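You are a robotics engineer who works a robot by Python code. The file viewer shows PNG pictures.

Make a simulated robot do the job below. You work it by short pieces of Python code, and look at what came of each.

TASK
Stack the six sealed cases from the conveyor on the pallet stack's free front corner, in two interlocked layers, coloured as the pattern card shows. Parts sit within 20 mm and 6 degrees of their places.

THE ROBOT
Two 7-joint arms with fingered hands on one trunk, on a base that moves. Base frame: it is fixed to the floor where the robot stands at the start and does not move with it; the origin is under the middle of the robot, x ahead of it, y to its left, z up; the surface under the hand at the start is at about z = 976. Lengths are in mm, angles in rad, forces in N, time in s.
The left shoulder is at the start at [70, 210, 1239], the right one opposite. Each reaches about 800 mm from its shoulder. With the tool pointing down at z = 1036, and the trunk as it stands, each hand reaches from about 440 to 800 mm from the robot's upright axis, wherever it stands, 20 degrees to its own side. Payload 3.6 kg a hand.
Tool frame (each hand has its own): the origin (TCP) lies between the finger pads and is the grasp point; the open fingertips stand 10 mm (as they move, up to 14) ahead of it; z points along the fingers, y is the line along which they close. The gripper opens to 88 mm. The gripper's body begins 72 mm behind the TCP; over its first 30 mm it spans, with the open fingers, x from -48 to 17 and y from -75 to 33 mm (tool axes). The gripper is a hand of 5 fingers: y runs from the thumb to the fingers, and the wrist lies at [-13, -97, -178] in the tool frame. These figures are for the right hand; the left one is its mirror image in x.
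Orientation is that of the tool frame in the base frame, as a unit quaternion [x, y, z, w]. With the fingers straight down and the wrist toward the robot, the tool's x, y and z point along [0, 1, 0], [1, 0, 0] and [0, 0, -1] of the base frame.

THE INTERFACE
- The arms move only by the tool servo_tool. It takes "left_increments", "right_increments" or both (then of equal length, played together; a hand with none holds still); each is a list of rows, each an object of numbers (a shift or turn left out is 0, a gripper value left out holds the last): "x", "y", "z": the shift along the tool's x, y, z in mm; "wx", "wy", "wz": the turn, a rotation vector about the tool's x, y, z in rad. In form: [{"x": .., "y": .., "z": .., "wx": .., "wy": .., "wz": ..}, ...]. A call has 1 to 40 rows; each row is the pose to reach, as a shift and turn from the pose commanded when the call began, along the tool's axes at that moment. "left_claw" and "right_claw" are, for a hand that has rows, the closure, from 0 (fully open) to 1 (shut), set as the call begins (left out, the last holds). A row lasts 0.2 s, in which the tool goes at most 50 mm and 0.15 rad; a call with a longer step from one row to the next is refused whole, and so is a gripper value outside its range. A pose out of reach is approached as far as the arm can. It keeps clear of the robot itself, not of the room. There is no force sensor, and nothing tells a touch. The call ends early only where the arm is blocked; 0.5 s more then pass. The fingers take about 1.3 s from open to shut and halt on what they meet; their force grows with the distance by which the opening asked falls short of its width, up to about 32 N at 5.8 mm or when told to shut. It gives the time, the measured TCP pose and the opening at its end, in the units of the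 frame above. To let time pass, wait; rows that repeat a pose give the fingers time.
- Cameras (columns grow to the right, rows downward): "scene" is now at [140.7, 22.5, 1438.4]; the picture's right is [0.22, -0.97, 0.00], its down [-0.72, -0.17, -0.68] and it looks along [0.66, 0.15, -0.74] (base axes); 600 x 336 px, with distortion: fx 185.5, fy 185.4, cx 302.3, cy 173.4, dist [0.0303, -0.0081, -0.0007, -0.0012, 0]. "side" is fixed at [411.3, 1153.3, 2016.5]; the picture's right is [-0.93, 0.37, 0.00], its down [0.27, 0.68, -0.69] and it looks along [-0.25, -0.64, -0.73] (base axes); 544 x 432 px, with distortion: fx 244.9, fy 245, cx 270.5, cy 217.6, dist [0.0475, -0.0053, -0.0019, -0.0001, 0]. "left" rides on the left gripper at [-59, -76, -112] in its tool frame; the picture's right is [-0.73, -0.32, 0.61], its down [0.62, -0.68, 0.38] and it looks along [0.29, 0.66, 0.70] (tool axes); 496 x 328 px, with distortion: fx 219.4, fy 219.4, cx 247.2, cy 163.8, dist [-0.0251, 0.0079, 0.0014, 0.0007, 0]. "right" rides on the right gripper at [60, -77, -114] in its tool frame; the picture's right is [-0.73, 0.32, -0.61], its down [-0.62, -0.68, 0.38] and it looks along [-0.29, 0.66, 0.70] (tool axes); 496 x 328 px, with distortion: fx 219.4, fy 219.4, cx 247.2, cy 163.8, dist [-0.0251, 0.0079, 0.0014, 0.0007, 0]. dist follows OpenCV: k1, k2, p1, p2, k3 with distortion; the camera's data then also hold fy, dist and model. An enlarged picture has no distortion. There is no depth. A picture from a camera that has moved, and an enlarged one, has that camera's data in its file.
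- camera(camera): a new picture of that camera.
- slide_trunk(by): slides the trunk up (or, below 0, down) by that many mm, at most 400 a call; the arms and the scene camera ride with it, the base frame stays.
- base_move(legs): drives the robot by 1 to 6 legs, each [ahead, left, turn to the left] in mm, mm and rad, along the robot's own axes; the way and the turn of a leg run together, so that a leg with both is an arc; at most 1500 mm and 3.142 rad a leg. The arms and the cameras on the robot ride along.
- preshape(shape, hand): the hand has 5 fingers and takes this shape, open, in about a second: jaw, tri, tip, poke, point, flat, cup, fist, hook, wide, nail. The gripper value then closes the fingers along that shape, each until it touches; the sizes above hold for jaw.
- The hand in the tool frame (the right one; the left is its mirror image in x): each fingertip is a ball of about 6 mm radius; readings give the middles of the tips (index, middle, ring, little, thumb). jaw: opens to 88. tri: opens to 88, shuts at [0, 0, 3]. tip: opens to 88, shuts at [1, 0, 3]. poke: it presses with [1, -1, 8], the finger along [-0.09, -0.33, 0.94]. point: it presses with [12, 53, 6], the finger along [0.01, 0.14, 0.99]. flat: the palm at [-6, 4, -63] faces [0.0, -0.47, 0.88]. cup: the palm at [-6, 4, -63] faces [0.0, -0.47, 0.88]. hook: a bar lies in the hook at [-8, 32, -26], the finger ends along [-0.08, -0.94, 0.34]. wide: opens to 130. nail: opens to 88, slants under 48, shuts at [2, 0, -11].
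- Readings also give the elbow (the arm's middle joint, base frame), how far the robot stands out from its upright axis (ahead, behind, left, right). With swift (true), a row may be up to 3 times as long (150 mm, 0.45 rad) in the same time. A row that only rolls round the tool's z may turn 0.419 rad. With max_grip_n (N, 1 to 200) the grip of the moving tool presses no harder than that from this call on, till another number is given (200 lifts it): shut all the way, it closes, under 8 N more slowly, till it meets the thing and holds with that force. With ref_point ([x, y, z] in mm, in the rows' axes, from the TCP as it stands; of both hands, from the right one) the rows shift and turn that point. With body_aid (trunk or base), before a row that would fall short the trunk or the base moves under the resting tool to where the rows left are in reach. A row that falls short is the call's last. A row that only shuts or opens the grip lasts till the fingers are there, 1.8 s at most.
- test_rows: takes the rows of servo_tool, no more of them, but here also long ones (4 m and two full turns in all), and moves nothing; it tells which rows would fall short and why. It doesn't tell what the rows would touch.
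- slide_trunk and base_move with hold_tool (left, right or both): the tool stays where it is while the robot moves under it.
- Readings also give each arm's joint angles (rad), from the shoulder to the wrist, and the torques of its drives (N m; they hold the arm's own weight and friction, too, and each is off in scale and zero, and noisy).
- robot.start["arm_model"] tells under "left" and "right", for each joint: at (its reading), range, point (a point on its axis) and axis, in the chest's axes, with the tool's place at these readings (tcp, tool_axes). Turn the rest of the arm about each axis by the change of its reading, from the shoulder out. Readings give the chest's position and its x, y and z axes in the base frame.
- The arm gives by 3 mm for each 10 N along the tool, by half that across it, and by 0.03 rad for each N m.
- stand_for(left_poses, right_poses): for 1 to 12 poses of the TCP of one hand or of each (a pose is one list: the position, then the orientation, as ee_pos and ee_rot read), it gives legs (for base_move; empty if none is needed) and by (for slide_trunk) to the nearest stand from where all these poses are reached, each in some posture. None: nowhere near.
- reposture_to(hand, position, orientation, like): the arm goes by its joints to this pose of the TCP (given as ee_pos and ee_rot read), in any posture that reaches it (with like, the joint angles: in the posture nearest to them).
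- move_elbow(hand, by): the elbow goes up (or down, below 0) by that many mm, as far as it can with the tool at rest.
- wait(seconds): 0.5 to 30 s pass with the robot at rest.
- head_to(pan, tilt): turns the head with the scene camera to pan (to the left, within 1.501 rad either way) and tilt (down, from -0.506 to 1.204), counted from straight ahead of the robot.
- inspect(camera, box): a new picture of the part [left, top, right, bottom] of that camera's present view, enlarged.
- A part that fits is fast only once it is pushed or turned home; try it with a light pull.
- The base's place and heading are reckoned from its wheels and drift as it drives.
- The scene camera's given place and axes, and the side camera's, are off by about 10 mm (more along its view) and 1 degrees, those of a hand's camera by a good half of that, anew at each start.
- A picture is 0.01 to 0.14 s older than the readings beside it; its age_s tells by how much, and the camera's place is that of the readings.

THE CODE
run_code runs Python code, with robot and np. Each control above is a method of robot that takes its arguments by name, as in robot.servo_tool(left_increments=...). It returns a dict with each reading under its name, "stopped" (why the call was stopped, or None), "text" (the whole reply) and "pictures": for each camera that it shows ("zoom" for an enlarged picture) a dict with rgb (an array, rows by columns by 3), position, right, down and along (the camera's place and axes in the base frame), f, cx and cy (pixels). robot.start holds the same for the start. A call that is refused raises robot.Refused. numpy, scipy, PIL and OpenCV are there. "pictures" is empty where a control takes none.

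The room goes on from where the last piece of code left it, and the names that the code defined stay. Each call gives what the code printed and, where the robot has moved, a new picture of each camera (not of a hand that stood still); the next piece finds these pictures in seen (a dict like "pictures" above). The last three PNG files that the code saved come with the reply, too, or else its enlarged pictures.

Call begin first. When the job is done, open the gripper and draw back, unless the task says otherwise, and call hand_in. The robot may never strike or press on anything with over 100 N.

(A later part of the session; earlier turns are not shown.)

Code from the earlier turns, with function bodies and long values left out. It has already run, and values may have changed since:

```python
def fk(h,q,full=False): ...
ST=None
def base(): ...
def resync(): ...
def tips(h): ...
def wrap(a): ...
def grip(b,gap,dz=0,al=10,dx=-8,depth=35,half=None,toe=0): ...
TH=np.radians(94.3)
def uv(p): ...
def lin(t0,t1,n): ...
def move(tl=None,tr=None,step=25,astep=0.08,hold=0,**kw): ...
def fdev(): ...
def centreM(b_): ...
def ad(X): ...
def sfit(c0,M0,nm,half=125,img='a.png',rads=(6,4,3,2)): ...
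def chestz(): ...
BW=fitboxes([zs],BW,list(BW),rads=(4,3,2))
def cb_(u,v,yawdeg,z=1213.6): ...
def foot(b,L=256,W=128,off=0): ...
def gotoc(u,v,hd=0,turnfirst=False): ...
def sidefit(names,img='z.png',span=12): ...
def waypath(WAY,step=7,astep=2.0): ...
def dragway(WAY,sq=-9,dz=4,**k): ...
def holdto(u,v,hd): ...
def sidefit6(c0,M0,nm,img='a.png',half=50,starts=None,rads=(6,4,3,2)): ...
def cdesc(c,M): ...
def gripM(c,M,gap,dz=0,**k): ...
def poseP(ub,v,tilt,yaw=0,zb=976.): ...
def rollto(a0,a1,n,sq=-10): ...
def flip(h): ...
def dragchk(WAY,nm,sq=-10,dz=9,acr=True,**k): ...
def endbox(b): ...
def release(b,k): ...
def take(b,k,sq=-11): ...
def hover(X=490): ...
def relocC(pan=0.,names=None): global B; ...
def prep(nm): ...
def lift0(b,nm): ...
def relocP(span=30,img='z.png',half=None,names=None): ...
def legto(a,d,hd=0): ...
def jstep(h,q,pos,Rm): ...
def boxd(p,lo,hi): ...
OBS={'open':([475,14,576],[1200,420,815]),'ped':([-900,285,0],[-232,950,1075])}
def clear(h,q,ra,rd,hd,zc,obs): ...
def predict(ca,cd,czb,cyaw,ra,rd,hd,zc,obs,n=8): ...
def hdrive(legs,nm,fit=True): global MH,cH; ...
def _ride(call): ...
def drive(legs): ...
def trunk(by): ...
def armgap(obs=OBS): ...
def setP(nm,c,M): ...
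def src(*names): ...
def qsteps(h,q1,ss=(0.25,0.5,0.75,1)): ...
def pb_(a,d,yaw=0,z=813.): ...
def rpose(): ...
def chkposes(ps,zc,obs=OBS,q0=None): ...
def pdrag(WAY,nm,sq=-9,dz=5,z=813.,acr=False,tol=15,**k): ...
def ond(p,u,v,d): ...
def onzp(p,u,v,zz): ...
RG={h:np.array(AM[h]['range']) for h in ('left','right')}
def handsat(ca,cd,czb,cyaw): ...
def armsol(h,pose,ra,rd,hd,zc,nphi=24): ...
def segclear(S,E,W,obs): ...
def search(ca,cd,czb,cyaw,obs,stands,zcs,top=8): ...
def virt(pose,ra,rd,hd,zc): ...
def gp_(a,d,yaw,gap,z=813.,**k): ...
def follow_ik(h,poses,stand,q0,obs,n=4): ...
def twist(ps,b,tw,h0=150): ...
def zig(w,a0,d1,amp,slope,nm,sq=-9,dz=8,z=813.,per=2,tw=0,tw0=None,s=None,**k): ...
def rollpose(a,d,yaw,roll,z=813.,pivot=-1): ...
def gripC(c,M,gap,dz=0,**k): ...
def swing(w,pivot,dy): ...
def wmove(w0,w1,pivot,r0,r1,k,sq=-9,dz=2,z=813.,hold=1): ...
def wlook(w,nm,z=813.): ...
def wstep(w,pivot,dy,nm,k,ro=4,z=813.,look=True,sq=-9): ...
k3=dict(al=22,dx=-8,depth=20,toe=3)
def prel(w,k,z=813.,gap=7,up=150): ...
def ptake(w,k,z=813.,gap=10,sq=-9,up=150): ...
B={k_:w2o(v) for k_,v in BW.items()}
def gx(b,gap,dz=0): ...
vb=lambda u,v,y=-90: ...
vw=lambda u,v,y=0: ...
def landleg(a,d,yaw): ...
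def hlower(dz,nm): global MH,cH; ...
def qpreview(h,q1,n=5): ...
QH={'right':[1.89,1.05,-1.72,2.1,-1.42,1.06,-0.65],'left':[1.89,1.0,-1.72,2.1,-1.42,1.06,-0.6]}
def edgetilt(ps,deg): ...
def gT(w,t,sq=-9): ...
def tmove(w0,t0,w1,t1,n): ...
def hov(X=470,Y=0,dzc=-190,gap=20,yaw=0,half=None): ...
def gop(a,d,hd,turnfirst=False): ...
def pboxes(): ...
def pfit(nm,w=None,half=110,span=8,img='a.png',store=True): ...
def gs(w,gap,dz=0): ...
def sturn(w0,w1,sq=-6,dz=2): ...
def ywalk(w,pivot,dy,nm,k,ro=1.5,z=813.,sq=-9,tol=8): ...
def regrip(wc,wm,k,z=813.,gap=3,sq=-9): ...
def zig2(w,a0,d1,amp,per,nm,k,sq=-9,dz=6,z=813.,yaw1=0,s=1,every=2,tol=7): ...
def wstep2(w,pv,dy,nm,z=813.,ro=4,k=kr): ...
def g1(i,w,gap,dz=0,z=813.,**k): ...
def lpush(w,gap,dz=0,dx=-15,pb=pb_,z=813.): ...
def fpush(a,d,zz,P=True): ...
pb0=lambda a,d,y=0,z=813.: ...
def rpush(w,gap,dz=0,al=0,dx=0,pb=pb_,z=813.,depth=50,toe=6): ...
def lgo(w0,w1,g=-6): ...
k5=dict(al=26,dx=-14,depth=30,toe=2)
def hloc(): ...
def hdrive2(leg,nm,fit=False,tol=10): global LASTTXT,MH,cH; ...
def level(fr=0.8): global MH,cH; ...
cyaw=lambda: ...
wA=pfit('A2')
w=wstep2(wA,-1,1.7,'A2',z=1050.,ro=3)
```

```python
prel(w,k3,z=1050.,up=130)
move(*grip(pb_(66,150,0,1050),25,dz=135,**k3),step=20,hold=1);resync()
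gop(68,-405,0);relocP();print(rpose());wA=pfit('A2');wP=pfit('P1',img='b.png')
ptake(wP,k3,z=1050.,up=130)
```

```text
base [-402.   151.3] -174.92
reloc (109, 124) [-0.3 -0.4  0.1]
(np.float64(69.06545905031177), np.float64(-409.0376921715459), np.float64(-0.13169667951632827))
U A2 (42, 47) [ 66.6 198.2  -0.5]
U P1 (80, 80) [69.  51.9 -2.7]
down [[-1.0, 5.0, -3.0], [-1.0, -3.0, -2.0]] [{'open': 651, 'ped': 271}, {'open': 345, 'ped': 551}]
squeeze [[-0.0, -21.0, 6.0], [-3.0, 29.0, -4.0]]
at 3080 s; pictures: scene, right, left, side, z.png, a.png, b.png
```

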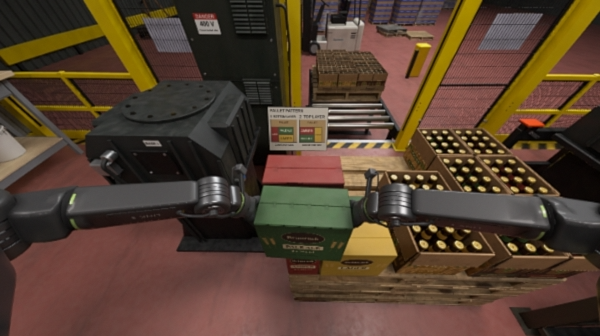

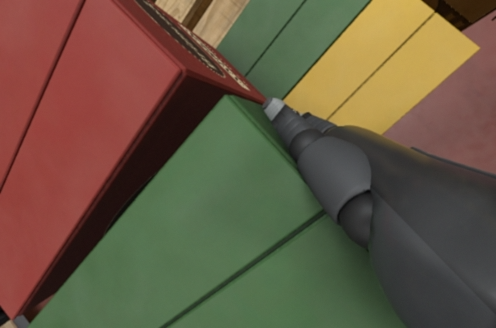

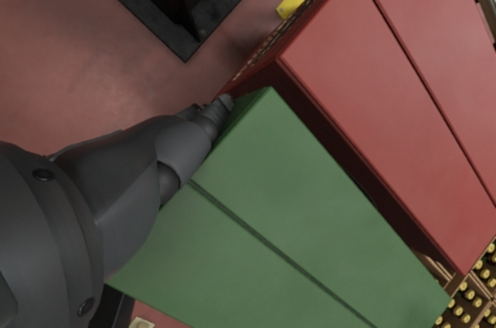

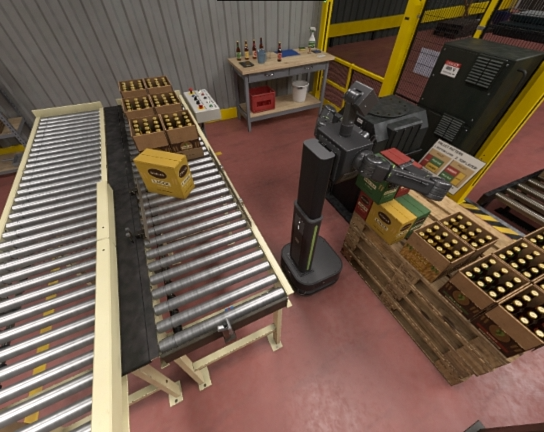

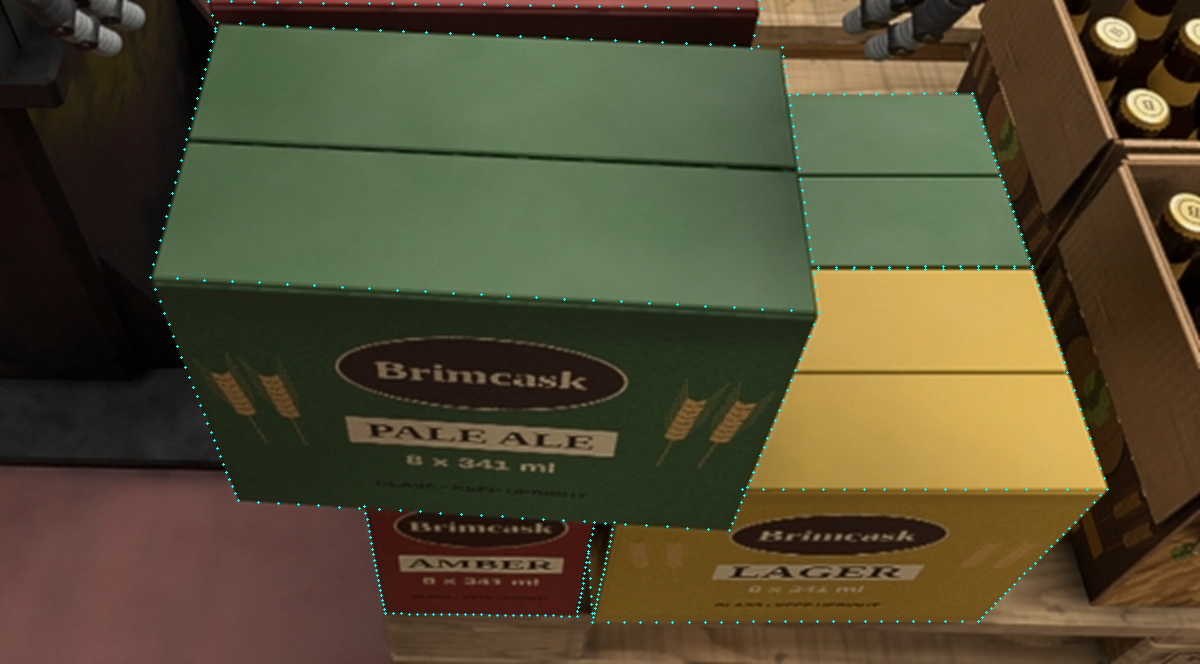

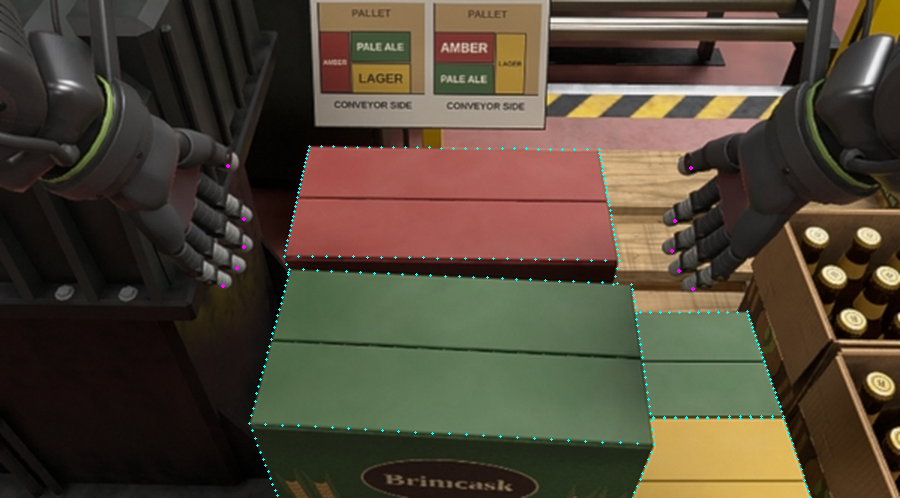

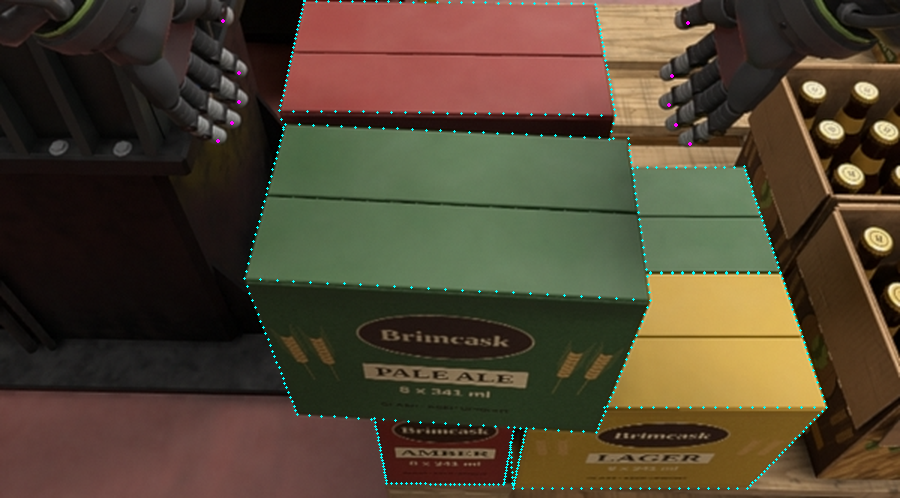

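```python
w,wm=zig2(wP,72,68,15,4.2,'P1',k3,z=1050.,yaw1=0.4,s=1)
print(w,wm)
```

```text
[57.  59.9  0.4] [[6.0, -3.0, 7.0], [-8.0, 49.0, -1.0]]
U P1 (61, 79) [66.  58.1  2.1]
[57.  68.   0.4] [[6.0, -4.0, 6.0], [-5.0, 44.0, -2.0]]
U P1 (53, 73) [66.  63.   2.6]
(57, np.float64(68.0), np.float64(0.3999999999999999)) (np.float64(65.97065651629096), np.float64(62.990551841264605), np.float64(2.5733854962630343))
at 3089 s; pictures: scene, right, left, side, a.png
```

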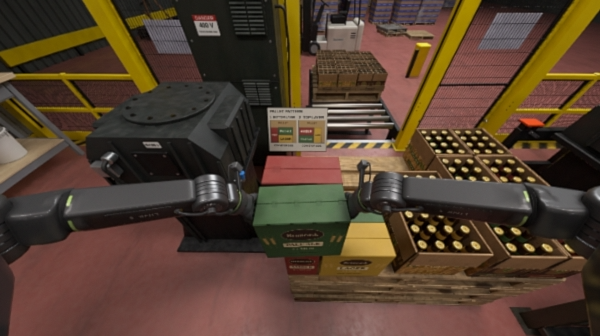

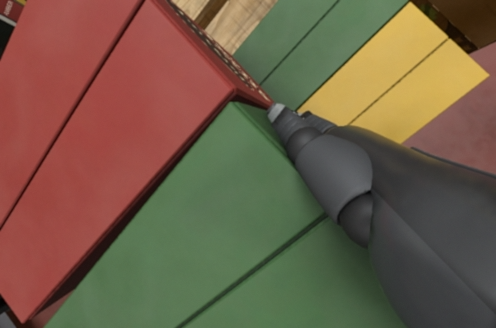

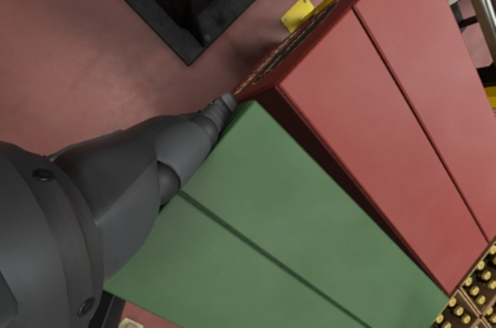

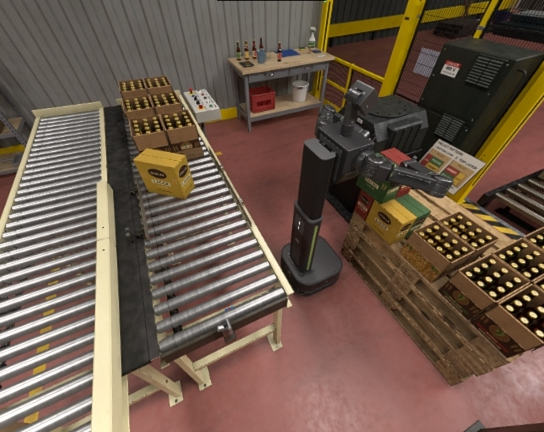

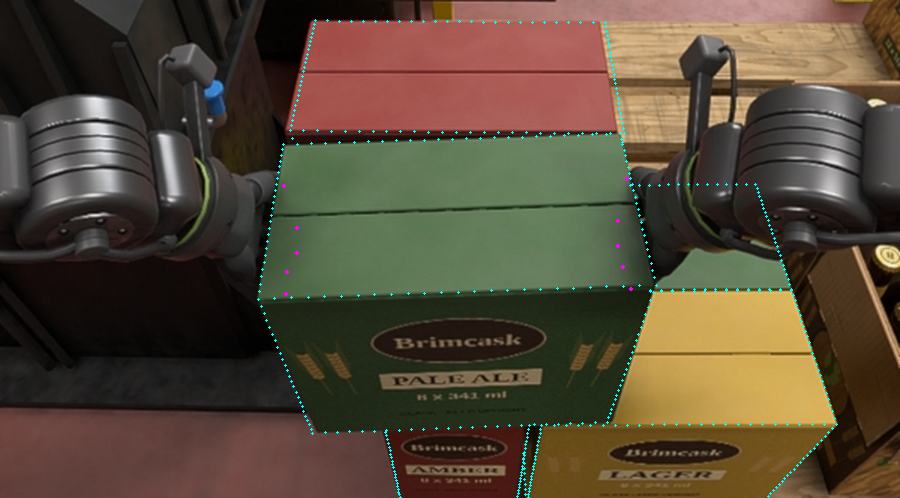

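```python
move(*grip(pb_(66,65,1.2,1050),-9,dz=2,**k3),step=3,hold=1)
regrip((66,64,2),wm,k3,z=1050.)
wm=pfit('P1')
w=wstep2(wm,-1,-2.8,'P1',z=1050.,ro=3)
print(w)
```

```text
regrip [[3.0, -12.0, 7.0], [-8.0, 32.0, 2.0]]
U P1 (54, 73) [68.3 62.9  2.8]
cmd [68.2 69.1 -0. ] [[-1.0, -39.0, 10.0], [-5.0, 13.0, 14.0]] 346
U P1 (43, 57) [65.9 68.5  0.4]
(np.float64(68.18457466855128), np.float64(69.10898644896314), np.float64(-0.02841474511501607))
at 3103 s; pictures: scene, right, left, side, a.png
```

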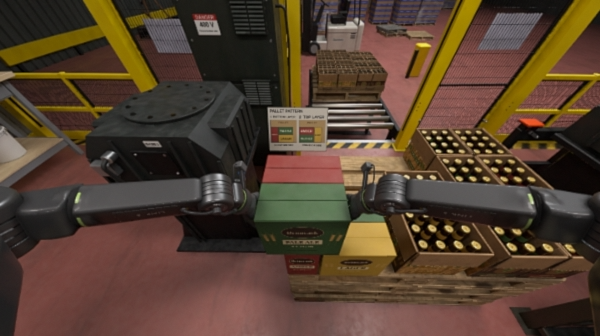

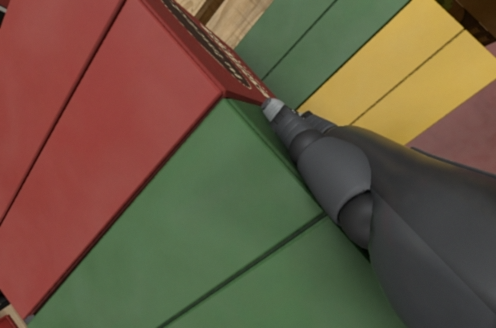

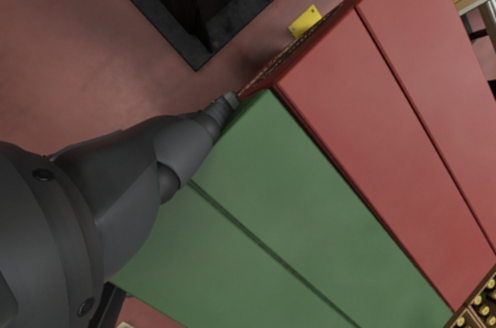

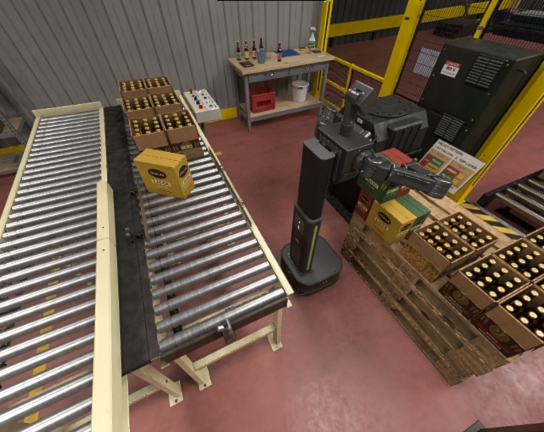

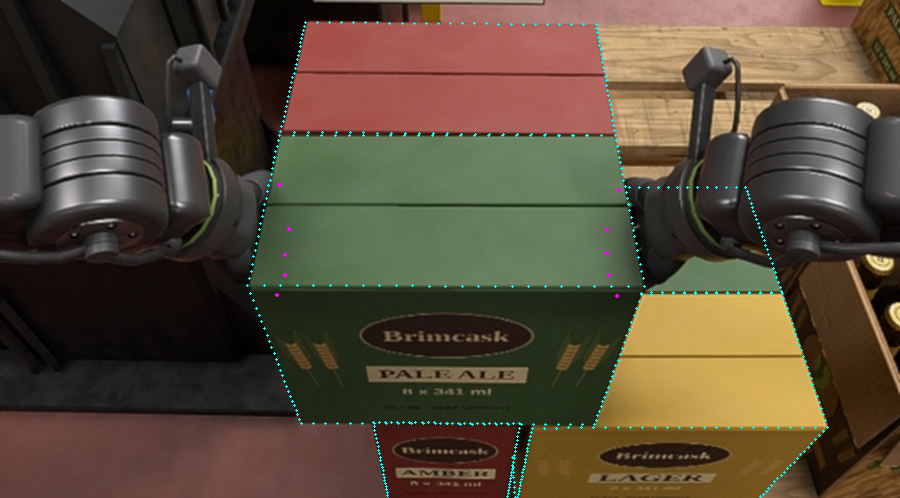

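```python
prel((66,68.5,0.2),k3,z=1050.,up=130)
trunk(1400-chestz());relocP();print(rpose())
for n in ['A2','P1']: pfit(n)
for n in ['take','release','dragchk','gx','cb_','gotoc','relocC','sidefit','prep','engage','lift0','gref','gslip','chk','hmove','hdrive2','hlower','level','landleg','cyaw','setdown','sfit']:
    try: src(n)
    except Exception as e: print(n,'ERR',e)
print(BW,B if 'B' in globals() else None)
```

```text
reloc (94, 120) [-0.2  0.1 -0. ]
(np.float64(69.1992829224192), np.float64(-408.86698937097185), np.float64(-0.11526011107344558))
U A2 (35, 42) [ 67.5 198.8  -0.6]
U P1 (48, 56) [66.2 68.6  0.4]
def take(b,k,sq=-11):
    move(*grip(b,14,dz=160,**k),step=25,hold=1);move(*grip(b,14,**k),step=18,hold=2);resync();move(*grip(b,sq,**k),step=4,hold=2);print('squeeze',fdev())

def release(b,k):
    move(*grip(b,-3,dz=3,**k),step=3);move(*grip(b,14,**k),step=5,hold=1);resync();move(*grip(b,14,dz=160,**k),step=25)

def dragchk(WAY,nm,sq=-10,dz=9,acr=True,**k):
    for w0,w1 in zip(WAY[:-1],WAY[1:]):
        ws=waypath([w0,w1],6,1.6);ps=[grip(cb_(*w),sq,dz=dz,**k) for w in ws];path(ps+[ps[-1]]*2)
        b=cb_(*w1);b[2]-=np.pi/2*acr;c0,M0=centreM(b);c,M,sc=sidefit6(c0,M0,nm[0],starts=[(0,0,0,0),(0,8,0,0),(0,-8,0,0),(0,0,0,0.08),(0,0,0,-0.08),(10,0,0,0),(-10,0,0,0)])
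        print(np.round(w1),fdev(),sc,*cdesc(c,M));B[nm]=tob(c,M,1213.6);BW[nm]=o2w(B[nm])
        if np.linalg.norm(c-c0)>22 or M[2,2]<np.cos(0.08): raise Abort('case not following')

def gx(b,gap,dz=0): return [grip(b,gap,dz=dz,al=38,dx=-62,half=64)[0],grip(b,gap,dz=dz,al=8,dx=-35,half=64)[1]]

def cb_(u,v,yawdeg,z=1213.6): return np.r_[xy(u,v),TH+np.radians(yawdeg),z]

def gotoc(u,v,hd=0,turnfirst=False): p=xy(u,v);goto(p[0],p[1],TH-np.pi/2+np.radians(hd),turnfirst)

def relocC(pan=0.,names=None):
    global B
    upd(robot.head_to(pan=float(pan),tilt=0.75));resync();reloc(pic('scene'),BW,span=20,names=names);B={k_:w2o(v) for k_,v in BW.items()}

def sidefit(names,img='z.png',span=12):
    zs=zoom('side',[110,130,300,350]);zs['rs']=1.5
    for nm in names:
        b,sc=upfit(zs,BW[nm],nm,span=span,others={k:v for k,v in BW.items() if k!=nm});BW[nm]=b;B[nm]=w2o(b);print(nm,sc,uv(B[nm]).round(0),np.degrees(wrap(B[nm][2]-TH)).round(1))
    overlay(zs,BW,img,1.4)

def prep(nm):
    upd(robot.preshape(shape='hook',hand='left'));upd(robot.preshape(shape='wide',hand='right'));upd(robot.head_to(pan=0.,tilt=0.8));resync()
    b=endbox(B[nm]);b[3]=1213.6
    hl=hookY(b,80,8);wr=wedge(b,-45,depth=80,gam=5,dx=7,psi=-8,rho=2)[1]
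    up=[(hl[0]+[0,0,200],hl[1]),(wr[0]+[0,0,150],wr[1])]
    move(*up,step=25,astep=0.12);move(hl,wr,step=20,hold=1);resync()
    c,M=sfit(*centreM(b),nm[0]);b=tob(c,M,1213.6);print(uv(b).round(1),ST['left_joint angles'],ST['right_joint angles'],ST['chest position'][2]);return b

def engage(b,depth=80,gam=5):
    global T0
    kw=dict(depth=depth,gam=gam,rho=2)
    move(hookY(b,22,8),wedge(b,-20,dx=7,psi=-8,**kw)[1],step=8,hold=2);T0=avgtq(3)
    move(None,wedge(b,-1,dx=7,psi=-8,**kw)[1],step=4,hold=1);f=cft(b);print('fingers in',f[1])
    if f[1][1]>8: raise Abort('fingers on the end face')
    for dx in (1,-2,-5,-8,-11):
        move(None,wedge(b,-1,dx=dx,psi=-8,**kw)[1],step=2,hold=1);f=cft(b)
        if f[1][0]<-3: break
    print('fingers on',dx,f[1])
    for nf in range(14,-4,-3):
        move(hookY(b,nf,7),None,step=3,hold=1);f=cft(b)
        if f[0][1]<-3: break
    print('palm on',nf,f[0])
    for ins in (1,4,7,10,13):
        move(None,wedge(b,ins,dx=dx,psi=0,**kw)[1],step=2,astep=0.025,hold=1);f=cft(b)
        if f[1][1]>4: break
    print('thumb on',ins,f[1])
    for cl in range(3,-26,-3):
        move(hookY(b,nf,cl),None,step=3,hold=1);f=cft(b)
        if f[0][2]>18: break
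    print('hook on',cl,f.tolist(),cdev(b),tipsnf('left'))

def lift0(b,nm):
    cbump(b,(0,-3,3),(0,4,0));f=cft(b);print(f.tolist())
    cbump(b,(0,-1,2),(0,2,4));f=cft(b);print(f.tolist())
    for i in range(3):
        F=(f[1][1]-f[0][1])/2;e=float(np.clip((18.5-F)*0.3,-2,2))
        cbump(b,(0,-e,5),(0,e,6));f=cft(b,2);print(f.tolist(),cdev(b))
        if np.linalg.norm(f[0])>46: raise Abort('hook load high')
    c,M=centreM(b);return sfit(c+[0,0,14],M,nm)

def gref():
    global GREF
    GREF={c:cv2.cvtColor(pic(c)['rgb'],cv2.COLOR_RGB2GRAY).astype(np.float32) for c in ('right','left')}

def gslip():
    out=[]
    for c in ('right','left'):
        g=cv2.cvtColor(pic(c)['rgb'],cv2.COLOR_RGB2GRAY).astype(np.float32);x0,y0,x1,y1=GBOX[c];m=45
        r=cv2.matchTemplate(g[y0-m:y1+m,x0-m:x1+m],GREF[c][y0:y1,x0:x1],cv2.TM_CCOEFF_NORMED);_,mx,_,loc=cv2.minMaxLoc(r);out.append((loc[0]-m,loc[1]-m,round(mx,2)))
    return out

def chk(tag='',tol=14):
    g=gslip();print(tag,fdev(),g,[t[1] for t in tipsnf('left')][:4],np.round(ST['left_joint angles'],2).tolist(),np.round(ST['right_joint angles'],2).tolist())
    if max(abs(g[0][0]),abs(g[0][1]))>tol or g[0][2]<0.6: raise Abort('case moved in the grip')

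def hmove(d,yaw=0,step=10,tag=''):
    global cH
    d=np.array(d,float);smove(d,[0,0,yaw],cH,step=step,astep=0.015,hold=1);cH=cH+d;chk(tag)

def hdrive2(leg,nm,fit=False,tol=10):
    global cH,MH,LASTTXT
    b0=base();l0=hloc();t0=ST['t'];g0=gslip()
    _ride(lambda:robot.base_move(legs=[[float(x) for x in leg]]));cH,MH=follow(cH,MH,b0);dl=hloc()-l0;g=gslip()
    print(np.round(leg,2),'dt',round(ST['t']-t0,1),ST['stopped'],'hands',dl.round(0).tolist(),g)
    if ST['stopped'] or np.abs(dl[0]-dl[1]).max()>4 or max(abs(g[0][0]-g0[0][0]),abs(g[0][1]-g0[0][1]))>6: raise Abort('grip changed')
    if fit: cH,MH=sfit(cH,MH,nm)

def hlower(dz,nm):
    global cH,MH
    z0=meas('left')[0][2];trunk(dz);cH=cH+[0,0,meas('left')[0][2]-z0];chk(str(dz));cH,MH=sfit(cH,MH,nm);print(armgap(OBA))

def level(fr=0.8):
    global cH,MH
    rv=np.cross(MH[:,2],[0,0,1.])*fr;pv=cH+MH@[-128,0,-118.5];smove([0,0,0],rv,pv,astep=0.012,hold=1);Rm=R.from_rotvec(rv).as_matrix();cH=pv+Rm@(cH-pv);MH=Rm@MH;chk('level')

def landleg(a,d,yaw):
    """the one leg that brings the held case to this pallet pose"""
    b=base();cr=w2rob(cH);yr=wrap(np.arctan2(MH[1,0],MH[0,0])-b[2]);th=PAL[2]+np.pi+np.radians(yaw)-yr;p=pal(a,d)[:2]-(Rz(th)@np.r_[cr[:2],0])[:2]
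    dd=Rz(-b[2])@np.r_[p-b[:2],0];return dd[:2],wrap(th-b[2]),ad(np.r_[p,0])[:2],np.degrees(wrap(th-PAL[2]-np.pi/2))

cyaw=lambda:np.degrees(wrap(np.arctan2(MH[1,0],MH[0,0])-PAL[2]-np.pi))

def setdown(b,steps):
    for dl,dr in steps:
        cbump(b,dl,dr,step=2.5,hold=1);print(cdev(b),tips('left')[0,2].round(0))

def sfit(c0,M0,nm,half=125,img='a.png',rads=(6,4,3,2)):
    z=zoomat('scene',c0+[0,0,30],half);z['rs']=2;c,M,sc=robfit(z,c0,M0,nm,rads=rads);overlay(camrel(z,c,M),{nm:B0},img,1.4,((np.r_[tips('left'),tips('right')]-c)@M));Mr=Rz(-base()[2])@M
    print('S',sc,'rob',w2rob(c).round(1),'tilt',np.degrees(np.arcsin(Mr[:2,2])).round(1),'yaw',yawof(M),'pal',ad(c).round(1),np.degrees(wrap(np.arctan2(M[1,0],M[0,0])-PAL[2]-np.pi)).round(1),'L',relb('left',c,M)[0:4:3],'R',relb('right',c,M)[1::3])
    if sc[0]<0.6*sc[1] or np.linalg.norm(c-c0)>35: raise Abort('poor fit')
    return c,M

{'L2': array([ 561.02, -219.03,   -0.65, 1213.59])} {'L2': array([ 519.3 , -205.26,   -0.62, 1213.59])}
at 3111 s; pictures: scene, right, left, side, z.png, a.png
```

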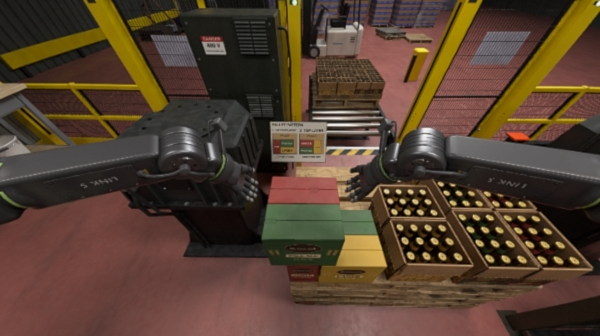

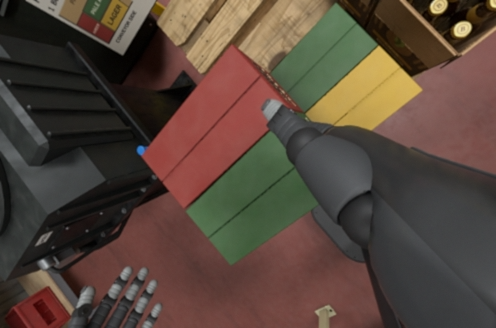

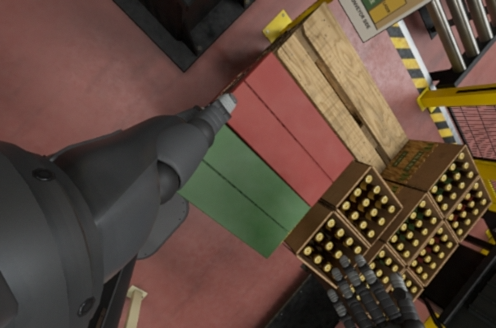

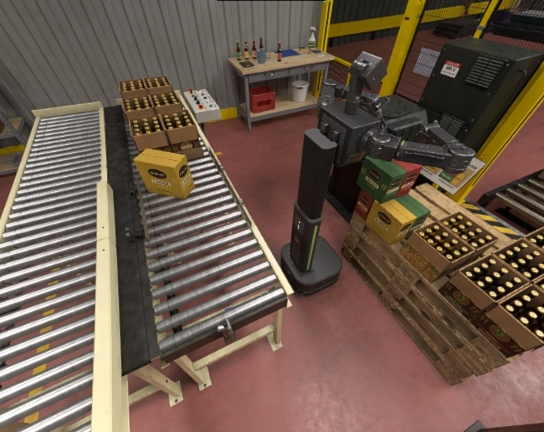

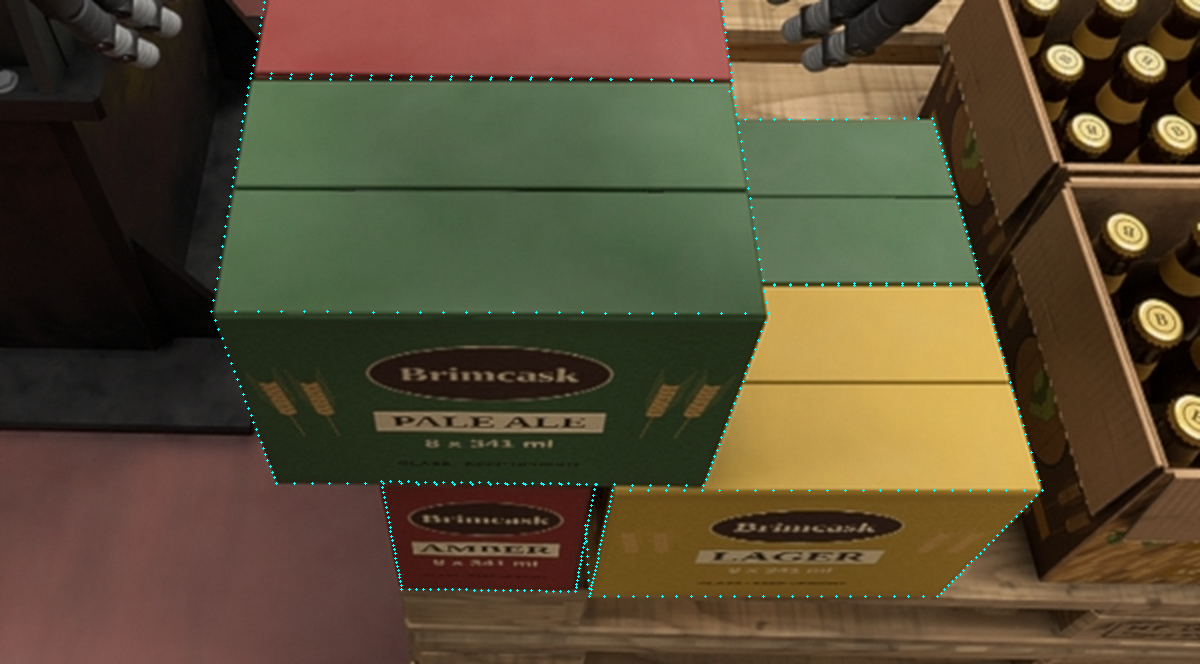

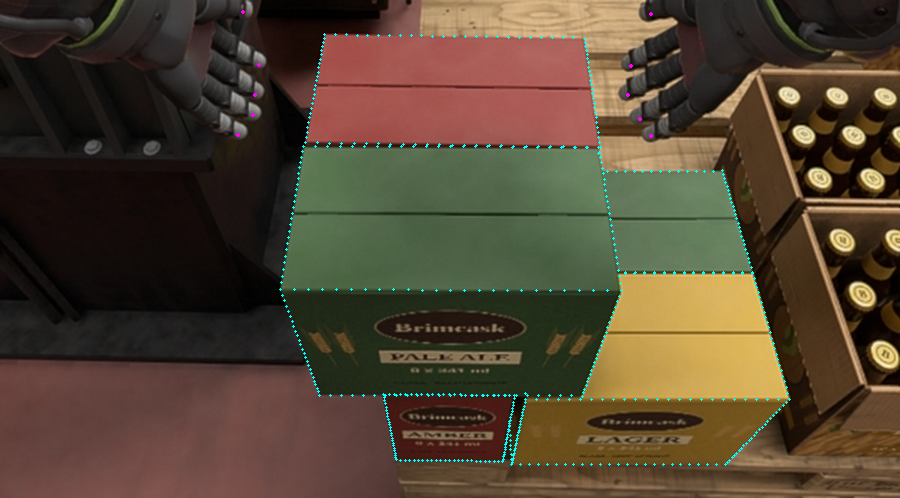

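```python
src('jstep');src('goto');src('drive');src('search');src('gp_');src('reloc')
print(TH,uv(np.r_[base()[:2],0]),QH)
OBC={'open':([1030,-70,976],[1900,400,1220])}
def ikend(h,poses,stand,q0=None,n=5):
    q=np.array(QH[h] if q0 is None else q0,float);p0=fk(h,q);mg=9;er=0;gp=999
    for t in poses:
        t=virt(t,*stand)
        for (tt,) in lin([p0],[t],n):
            q=jstep(h,q,*tt);mg=min(mg,np.min(np.minimum(q-RG[h][:,0],RG[h][:,1]-q)))
        er=max(er,np.linalg.norm(fk(h,q)[0]-t[0]));p0=t;gp=min(gp,min(clear(h,q,*stand,OBC)[0].values()))
    return round(float(mg),2),round(float(er)),gp,q.round(2).tolist()
for st in [(760,-450,10,1400),(800,-450,20,1400),(850,-450,30,1400),(760,-450,25,1400),(700,-450,20,1400),(800,-450,35,1400)]:
    for kk in (dict(al=22,dx=-8),dict(al=35,dx=-14,depth=30,toe=2)):
        b=pb0(737,216,48,1213.6)
        print(st,kk['al'],[ikend(h,[grip(b,14,dz=dz,**kk)[i] for dz in (130,0)],st) for i,h in enumerate(('left','right'))])
```

```text
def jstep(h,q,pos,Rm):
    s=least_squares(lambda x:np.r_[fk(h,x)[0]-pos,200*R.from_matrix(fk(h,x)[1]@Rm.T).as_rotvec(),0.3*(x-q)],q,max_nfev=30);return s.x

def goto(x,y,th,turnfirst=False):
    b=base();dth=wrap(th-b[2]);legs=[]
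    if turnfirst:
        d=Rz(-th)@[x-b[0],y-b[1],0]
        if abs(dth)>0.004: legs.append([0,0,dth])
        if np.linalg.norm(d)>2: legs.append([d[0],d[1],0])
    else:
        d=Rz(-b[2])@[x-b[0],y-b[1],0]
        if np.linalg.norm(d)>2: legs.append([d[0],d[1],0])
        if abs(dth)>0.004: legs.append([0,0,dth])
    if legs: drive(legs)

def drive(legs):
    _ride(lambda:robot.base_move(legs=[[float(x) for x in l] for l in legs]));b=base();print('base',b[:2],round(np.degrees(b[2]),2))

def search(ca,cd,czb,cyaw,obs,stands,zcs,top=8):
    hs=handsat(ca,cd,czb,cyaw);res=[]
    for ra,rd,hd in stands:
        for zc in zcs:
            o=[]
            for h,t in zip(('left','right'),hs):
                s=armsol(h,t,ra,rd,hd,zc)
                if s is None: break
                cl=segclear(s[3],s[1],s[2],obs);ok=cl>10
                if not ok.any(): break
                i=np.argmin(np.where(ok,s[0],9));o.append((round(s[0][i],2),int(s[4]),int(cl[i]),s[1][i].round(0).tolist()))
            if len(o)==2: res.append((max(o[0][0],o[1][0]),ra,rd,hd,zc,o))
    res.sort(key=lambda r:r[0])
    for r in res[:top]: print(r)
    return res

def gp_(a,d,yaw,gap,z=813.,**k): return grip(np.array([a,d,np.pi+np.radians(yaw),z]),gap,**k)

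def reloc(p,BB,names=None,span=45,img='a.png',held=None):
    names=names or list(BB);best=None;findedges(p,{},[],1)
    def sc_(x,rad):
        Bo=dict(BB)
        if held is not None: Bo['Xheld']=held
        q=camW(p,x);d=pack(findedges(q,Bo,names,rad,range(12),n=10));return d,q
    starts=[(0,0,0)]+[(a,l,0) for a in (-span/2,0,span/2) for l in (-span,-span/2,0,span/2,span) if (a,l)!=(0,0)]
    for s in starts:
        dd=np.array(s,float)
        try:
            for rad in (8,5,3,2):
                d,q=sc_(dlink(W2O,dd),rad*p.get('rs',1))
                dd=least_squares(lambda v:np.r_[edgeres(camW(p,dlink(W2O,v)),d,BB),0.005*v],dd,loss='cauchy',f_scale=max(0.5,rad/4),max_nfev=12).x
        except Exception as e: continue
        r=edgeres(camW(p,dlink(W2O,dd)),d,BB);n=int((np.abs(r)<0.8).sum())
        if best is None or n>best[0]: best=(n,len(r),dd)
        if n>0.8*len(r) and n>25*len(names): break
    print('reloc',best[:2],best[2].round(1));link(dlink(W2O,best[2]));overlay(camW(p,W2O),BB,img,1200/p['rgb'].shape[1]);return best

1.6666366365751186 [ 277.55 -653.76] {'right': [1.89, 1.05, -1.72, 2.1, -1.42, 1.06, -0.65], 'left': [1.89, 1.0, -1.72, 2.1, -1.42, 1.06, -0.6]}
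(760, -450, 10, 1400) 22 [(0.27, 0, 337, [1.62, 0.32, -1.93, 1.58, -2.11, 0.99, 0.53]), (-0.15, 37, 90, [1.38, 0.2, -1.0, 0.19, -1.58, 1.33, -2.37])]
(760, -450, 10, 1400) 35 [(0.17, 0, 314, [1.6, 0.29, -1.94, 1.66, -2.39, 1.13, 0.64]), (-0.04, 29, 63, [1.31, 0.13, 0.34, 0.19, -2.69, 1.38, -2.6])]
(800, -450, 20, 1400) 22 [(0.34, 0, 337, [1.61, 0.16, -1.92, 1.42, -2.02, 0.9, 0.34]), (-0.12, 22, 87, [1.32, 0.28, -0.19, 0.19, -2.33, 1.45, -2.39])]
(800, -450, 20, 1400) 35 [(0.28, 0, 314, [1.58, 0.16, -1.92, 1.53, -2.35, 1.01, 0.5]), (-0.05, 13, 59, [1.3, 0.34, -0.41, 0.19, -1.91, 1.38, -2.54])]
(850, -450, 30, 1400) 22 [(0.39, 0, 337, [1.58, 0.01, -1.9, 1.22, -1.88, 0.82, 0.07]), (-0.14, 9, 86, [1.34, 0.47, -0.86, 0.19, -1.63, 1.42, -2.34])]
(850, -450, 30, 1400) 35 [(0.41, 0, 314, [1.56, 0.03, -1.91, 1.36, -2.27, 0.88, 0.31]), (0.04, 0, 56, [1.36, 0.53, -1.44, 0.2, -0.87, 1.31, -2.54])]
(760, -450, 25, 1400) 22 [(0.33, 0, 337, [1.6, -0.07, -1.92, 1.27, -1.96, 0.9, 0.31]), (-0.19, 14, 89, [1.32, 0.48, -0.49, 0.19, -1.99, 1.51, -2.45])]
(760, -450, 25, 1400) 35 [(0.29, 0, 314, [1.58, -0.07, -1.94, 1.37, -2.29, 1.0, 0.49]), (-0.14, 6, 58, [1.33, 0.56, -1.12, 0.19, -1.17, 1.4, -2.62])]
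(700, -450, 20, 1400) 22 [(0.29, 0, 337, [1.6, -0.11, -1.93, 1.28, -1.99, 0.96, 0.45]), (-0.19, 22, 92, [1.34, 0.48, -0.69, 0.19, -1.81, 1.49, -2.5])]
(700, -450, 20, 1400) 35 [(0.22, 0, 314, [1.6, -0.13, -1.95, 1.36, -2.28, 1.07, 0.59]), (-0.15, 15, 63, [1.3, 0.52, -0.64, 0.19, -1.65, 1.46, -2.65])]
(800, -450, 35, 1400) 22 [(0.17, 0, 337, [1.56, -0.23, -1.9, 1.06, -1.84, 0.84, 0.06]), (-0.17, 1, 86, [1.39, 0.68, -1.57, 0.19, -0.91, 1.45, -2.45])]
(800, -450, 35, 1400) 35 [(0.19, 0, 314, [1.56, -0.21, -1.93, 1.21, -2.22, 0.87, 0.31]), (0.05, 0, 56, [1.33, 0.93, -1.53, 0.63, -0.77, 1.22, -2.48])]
at 3111 s; pictures: none, as the robot has not moved
```

```python
for st in [(480,-450,-20,1400),(560,-450,-15,1400),(420,-450,-30,1400),(500,-450,-30,1400),(560,-450,-25,1400),(620,-450,-10,1400)]:
    o=[]
    for i,h in enumerate(('left','right')):
        ps=[gx(pb0(737,216,-42,1213.6),14,dz)[i] for dz in (130,0)]
        ps2=ps+[gx(pb0(640,108,-42,1213.6),-10,9)[i]]
        o.append((ikend(h,ps,st),ikend(h,ps2,st)[:2]))
    print(st,o)
print()
for st in [(640,-450,10,1400),(700,-450,20,1400),(750,-450,30,1400),(680,-450,30,1400)]:
    for kk in (dict(al=22,dx=-8),k5):
        b=pb0(640,108,48,1213.6);b2=pb0(640,108,10,1213.6)
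        print(st,kk['al'],[(ikend(h,[grip(b,14,dz=dz,**kk)[i] for dz in (130,0)],st),ikend(h,[grip(x,14,**kk)[i] for x in (b,b2)],st)[:2]) for i,h in enumerate(('left','right'))])
```

```text
(480, -450, -20, 1400) [((0.42, 0, 453, [1.34, 0.36, -1.51, 0.86, -1.2, 0.78, -1.85]), (0.42, 0)), ((0.29, 0, 181, [1.52, 0.32, -1.78, 1.02, -1.38, 0.91, -0.57]), (0.29, 0))]
(560, -450, -15, 1400) [((0.42, 0, 453, [1.33, 0.44, -1.5, 0.95, -1.15, 0.83, -1.94]), (0.42, 0)), ((0.33, 0, 151, [1.56, 0.35, -1.84, 1.22, -1.51, 0.86, -0.25]), (0.33, 0))]
(420, -450, -30, 1400) [((0.41, 0, 453, [1.36, 0.5, -1.56, 0.96, -1.25, 0.7, -1.69]), (0.41, 0)), ((0.14, 1, 199, [1.44, -0.15, -1.64, 0.19, -1.22, 1.1, -1.14]), (0.14, 1))]
(500, -450, -30, 1400) [((0.4, 0, 453, [1.36, 0.76, -1.6, 1.21, -1.21, 0.67, -1.72]), (0.4, 0)), ((0.23, 0, 197, [1.47, -0.07, -1.72, 0.64, -1.33, 0.98, -0.75]), (0.23, 0))]
(560, -450, -25, 1400) [((0.4, 0, 453, [1.35, 0.77, -1.57, 1.21, -1.15, 0.72, -1.84]), (0.4, 0)), ((0.3, 0, 166, [1.51, 0.04, -1.79, 0.92, -1.42, 0.91, -0.45]), (0.3, 0))]
(620, -450, -10, 1400) [((0.36, 0, 453, [1.33, 0.43, -1.48, 0.91, -1.11, 0.9, -2.07]), (0.36, 0)), ((0.34, 0, 135, [1.59, 0.37, -1.87, 1.34, -1.61, 0.85, -0.03]), (0.34, 0))]

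(640, -450, 10, 1400) 22 [((0.12, 0, 432, [1.64, 0.38, -1.95, 2.02, -2.28, 1.2, 0.88]), (0.13, 0)), ((-0.04, 0, 118, [1.41, 0.57, -1.59, 0.85, -1.03, 1.27, -2.17]), (0.14, 0))]
(640, -450, 10, 1400) 26 [((0.07, 0, 426, [1.64, 0.36, -1.95, 2.06, -2.36, 1.26, 0.91]), (0.07, 0)), ((-0.01, 0, 107, [1.4, 0.62, -1.56, 0.91, -0.99, 1.24, -2.21]), (0.17, 0))]
(700, -450, 20, 1400) 22 [((0.23, 0, 432, [1.63, 0.35, -1.93, 1.93, -2.25, 1.08, 0.67]), (0.26, 0)), ((0.07, 0, 100, [1.43, 0.79, -1.63, 1.11, -1.04, 1.14, -1.99]), (0.28, 0))]
(700, -450, 20, 1400) 26 [((0.19, 0, 426, [1.62, 0.35, -1.93, 1.98, -2.35, 1.13, 0.72]), (0.21, 0)), ((0.11, 0, 93, [1.41, 0.84, -1.61, 1.16, -1.0, 1.1, -2.05]), (0.31, 0))]
(750, -450, 30, 1400) 22 [((0.33, 0, 432, [1.62, 0.27, -1.92, 1.8, -2.17, 0.96, 0.45]), (0.38, 0)), ((0.14, 0, 98, [1.45, 0.99, -1.69, 1.29, -1.05, 1.03, -1.87]), (0.38, 0))]
(750, -450, 30, 1400) 26 [((0.31, 0, 426, [1.6, 0.28, -1.91, 1.85, -2.29, 1.0, 0.51]), (0.35, 0)), ((0.19, 0, 93, [1.44, 1.04, -1.67, 1.33, -1.0, 0.99, -1.94]), (0.41, 0))]
(680, -450, 30, 1400) 22 [((0.28, 0, 432, [1.63, 0.07, -1.93, 1.76, -2.17, 1.02, 0.6]), (0.3, 0)), ((0.08, 0, 112, [1.47, 1.15, -1.73, 1.32, -0.99, 1.07, -2.0]), (0.34, 0))]
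(680, -450, 30, 1400) 26 [((0.25, 0, 426, [1.63, 0.07, -1.92, 1.81, -2.28, 1.06, 0.66]), (0.26, 0)), ((0.12, 0, 106, [1.46, 1.19, -1.72, 1.35, -0.93, 1.04, -2.08]), (0.38, 0))]
at 3111 s; pictures: none, as the robot has not moved
```

```python
hover(470);resync();print(tips('left')[:,2].round(0))
gotoc(560,-520,-20,turnfirst=True)
relocC(0.);print(uv(np.r_[base()[:2],0]),np.degrees(wrap(base()[2]-TH+np.pi/2)))
sidefit(['L2'])
```

```text
[1263. 1247. 1249. 1261. 1309.]
base [-251.3 -127.3] -16.84
reloc (67, 75) [-11.5  -8.8  -3.1]
[ 564.97 -516.62] -20.532798896600212
L2 (78, 98) [737. 216.] -131.6
at 3123 s; pictures: scene, right, left, side, a.png, z.png
```

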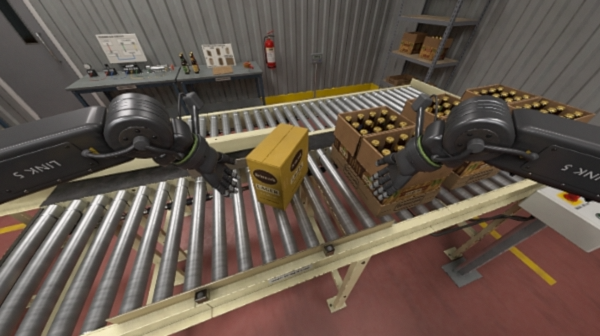

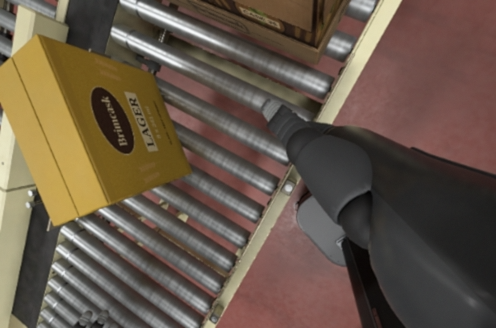

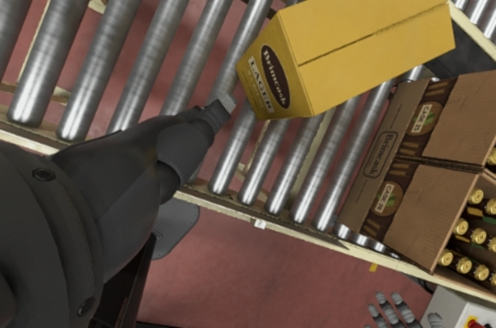

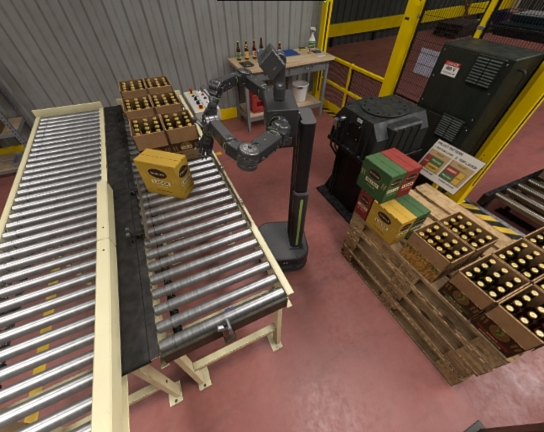

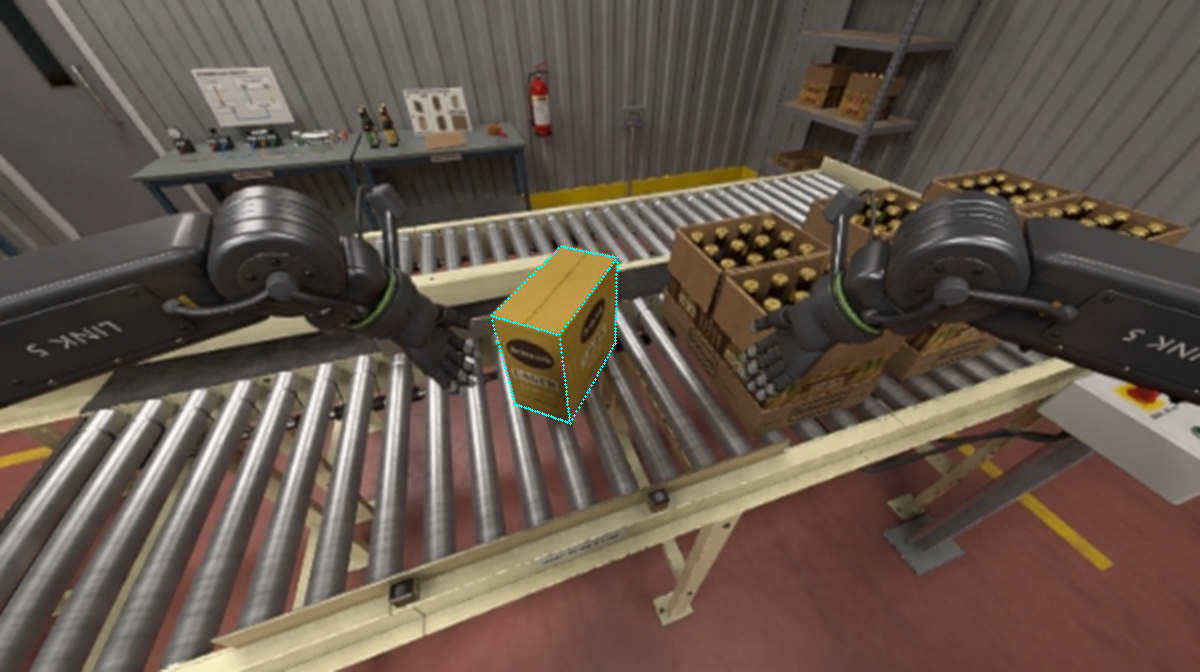

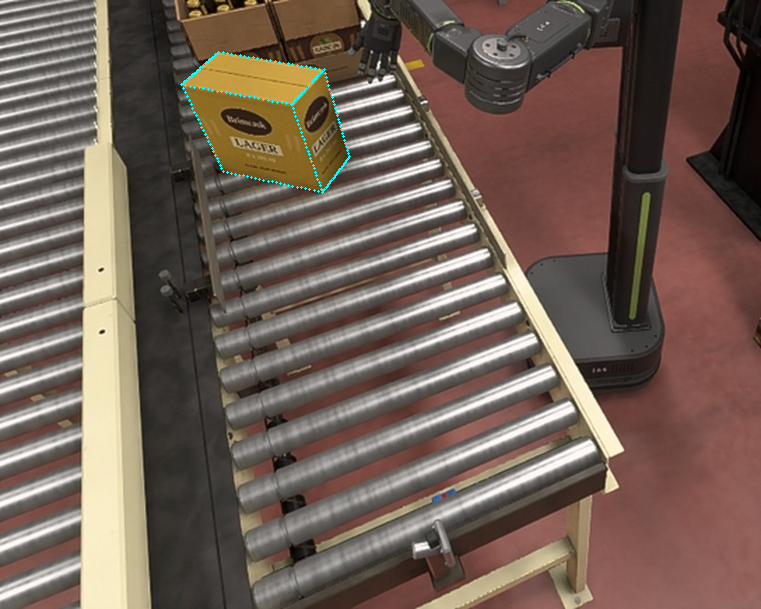

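```python
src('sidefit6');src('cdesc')
gotoc(560,-452,-20);relocC(0.)
c,M=sfit(*centreM(B['L2']),'L');print(uv(c),np.degrees(wrap(np.arctan2(M[1,0],M[0,0])-TH)))
b=cb_(737,216,48.4-90)
move(*gx(b,14,160),step=22,hold=1);resync();print(ST['left_joint angles'],ST['right_joint angles'],chestz())
```

```text
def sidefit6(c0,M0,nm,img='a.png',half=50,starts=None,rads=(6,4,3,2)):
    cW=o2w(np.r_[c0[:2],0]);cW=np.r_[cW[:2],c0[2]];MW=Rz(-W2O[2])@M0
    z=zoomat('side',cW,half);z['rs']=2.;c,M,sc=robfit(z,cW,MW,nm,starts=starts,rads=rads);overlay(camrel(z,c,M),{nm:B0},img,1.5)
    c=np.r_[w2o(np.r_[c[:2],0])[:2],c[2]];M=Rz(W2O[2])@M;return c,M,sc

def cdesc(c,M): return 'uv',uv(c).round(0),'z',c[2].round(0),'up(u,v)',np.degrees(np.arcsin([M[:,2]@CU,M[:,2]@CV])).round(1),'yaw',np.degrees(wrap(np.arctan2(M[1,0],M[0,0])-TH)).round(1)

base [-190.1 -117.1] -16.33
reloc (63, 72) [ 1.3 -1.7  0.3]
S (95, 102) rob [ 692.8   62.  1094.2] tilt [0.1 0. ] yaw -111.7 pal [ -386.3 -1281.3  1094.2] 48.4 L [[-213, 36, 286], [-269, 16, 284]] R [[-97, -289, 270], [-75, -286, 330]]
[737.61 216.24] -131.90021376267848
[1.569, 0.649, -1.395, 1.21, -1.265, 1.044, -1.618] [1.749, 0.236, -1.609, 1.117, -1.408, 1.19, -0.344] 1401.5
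at 3130 s; pictures: scene, right, left, side, a.png
```

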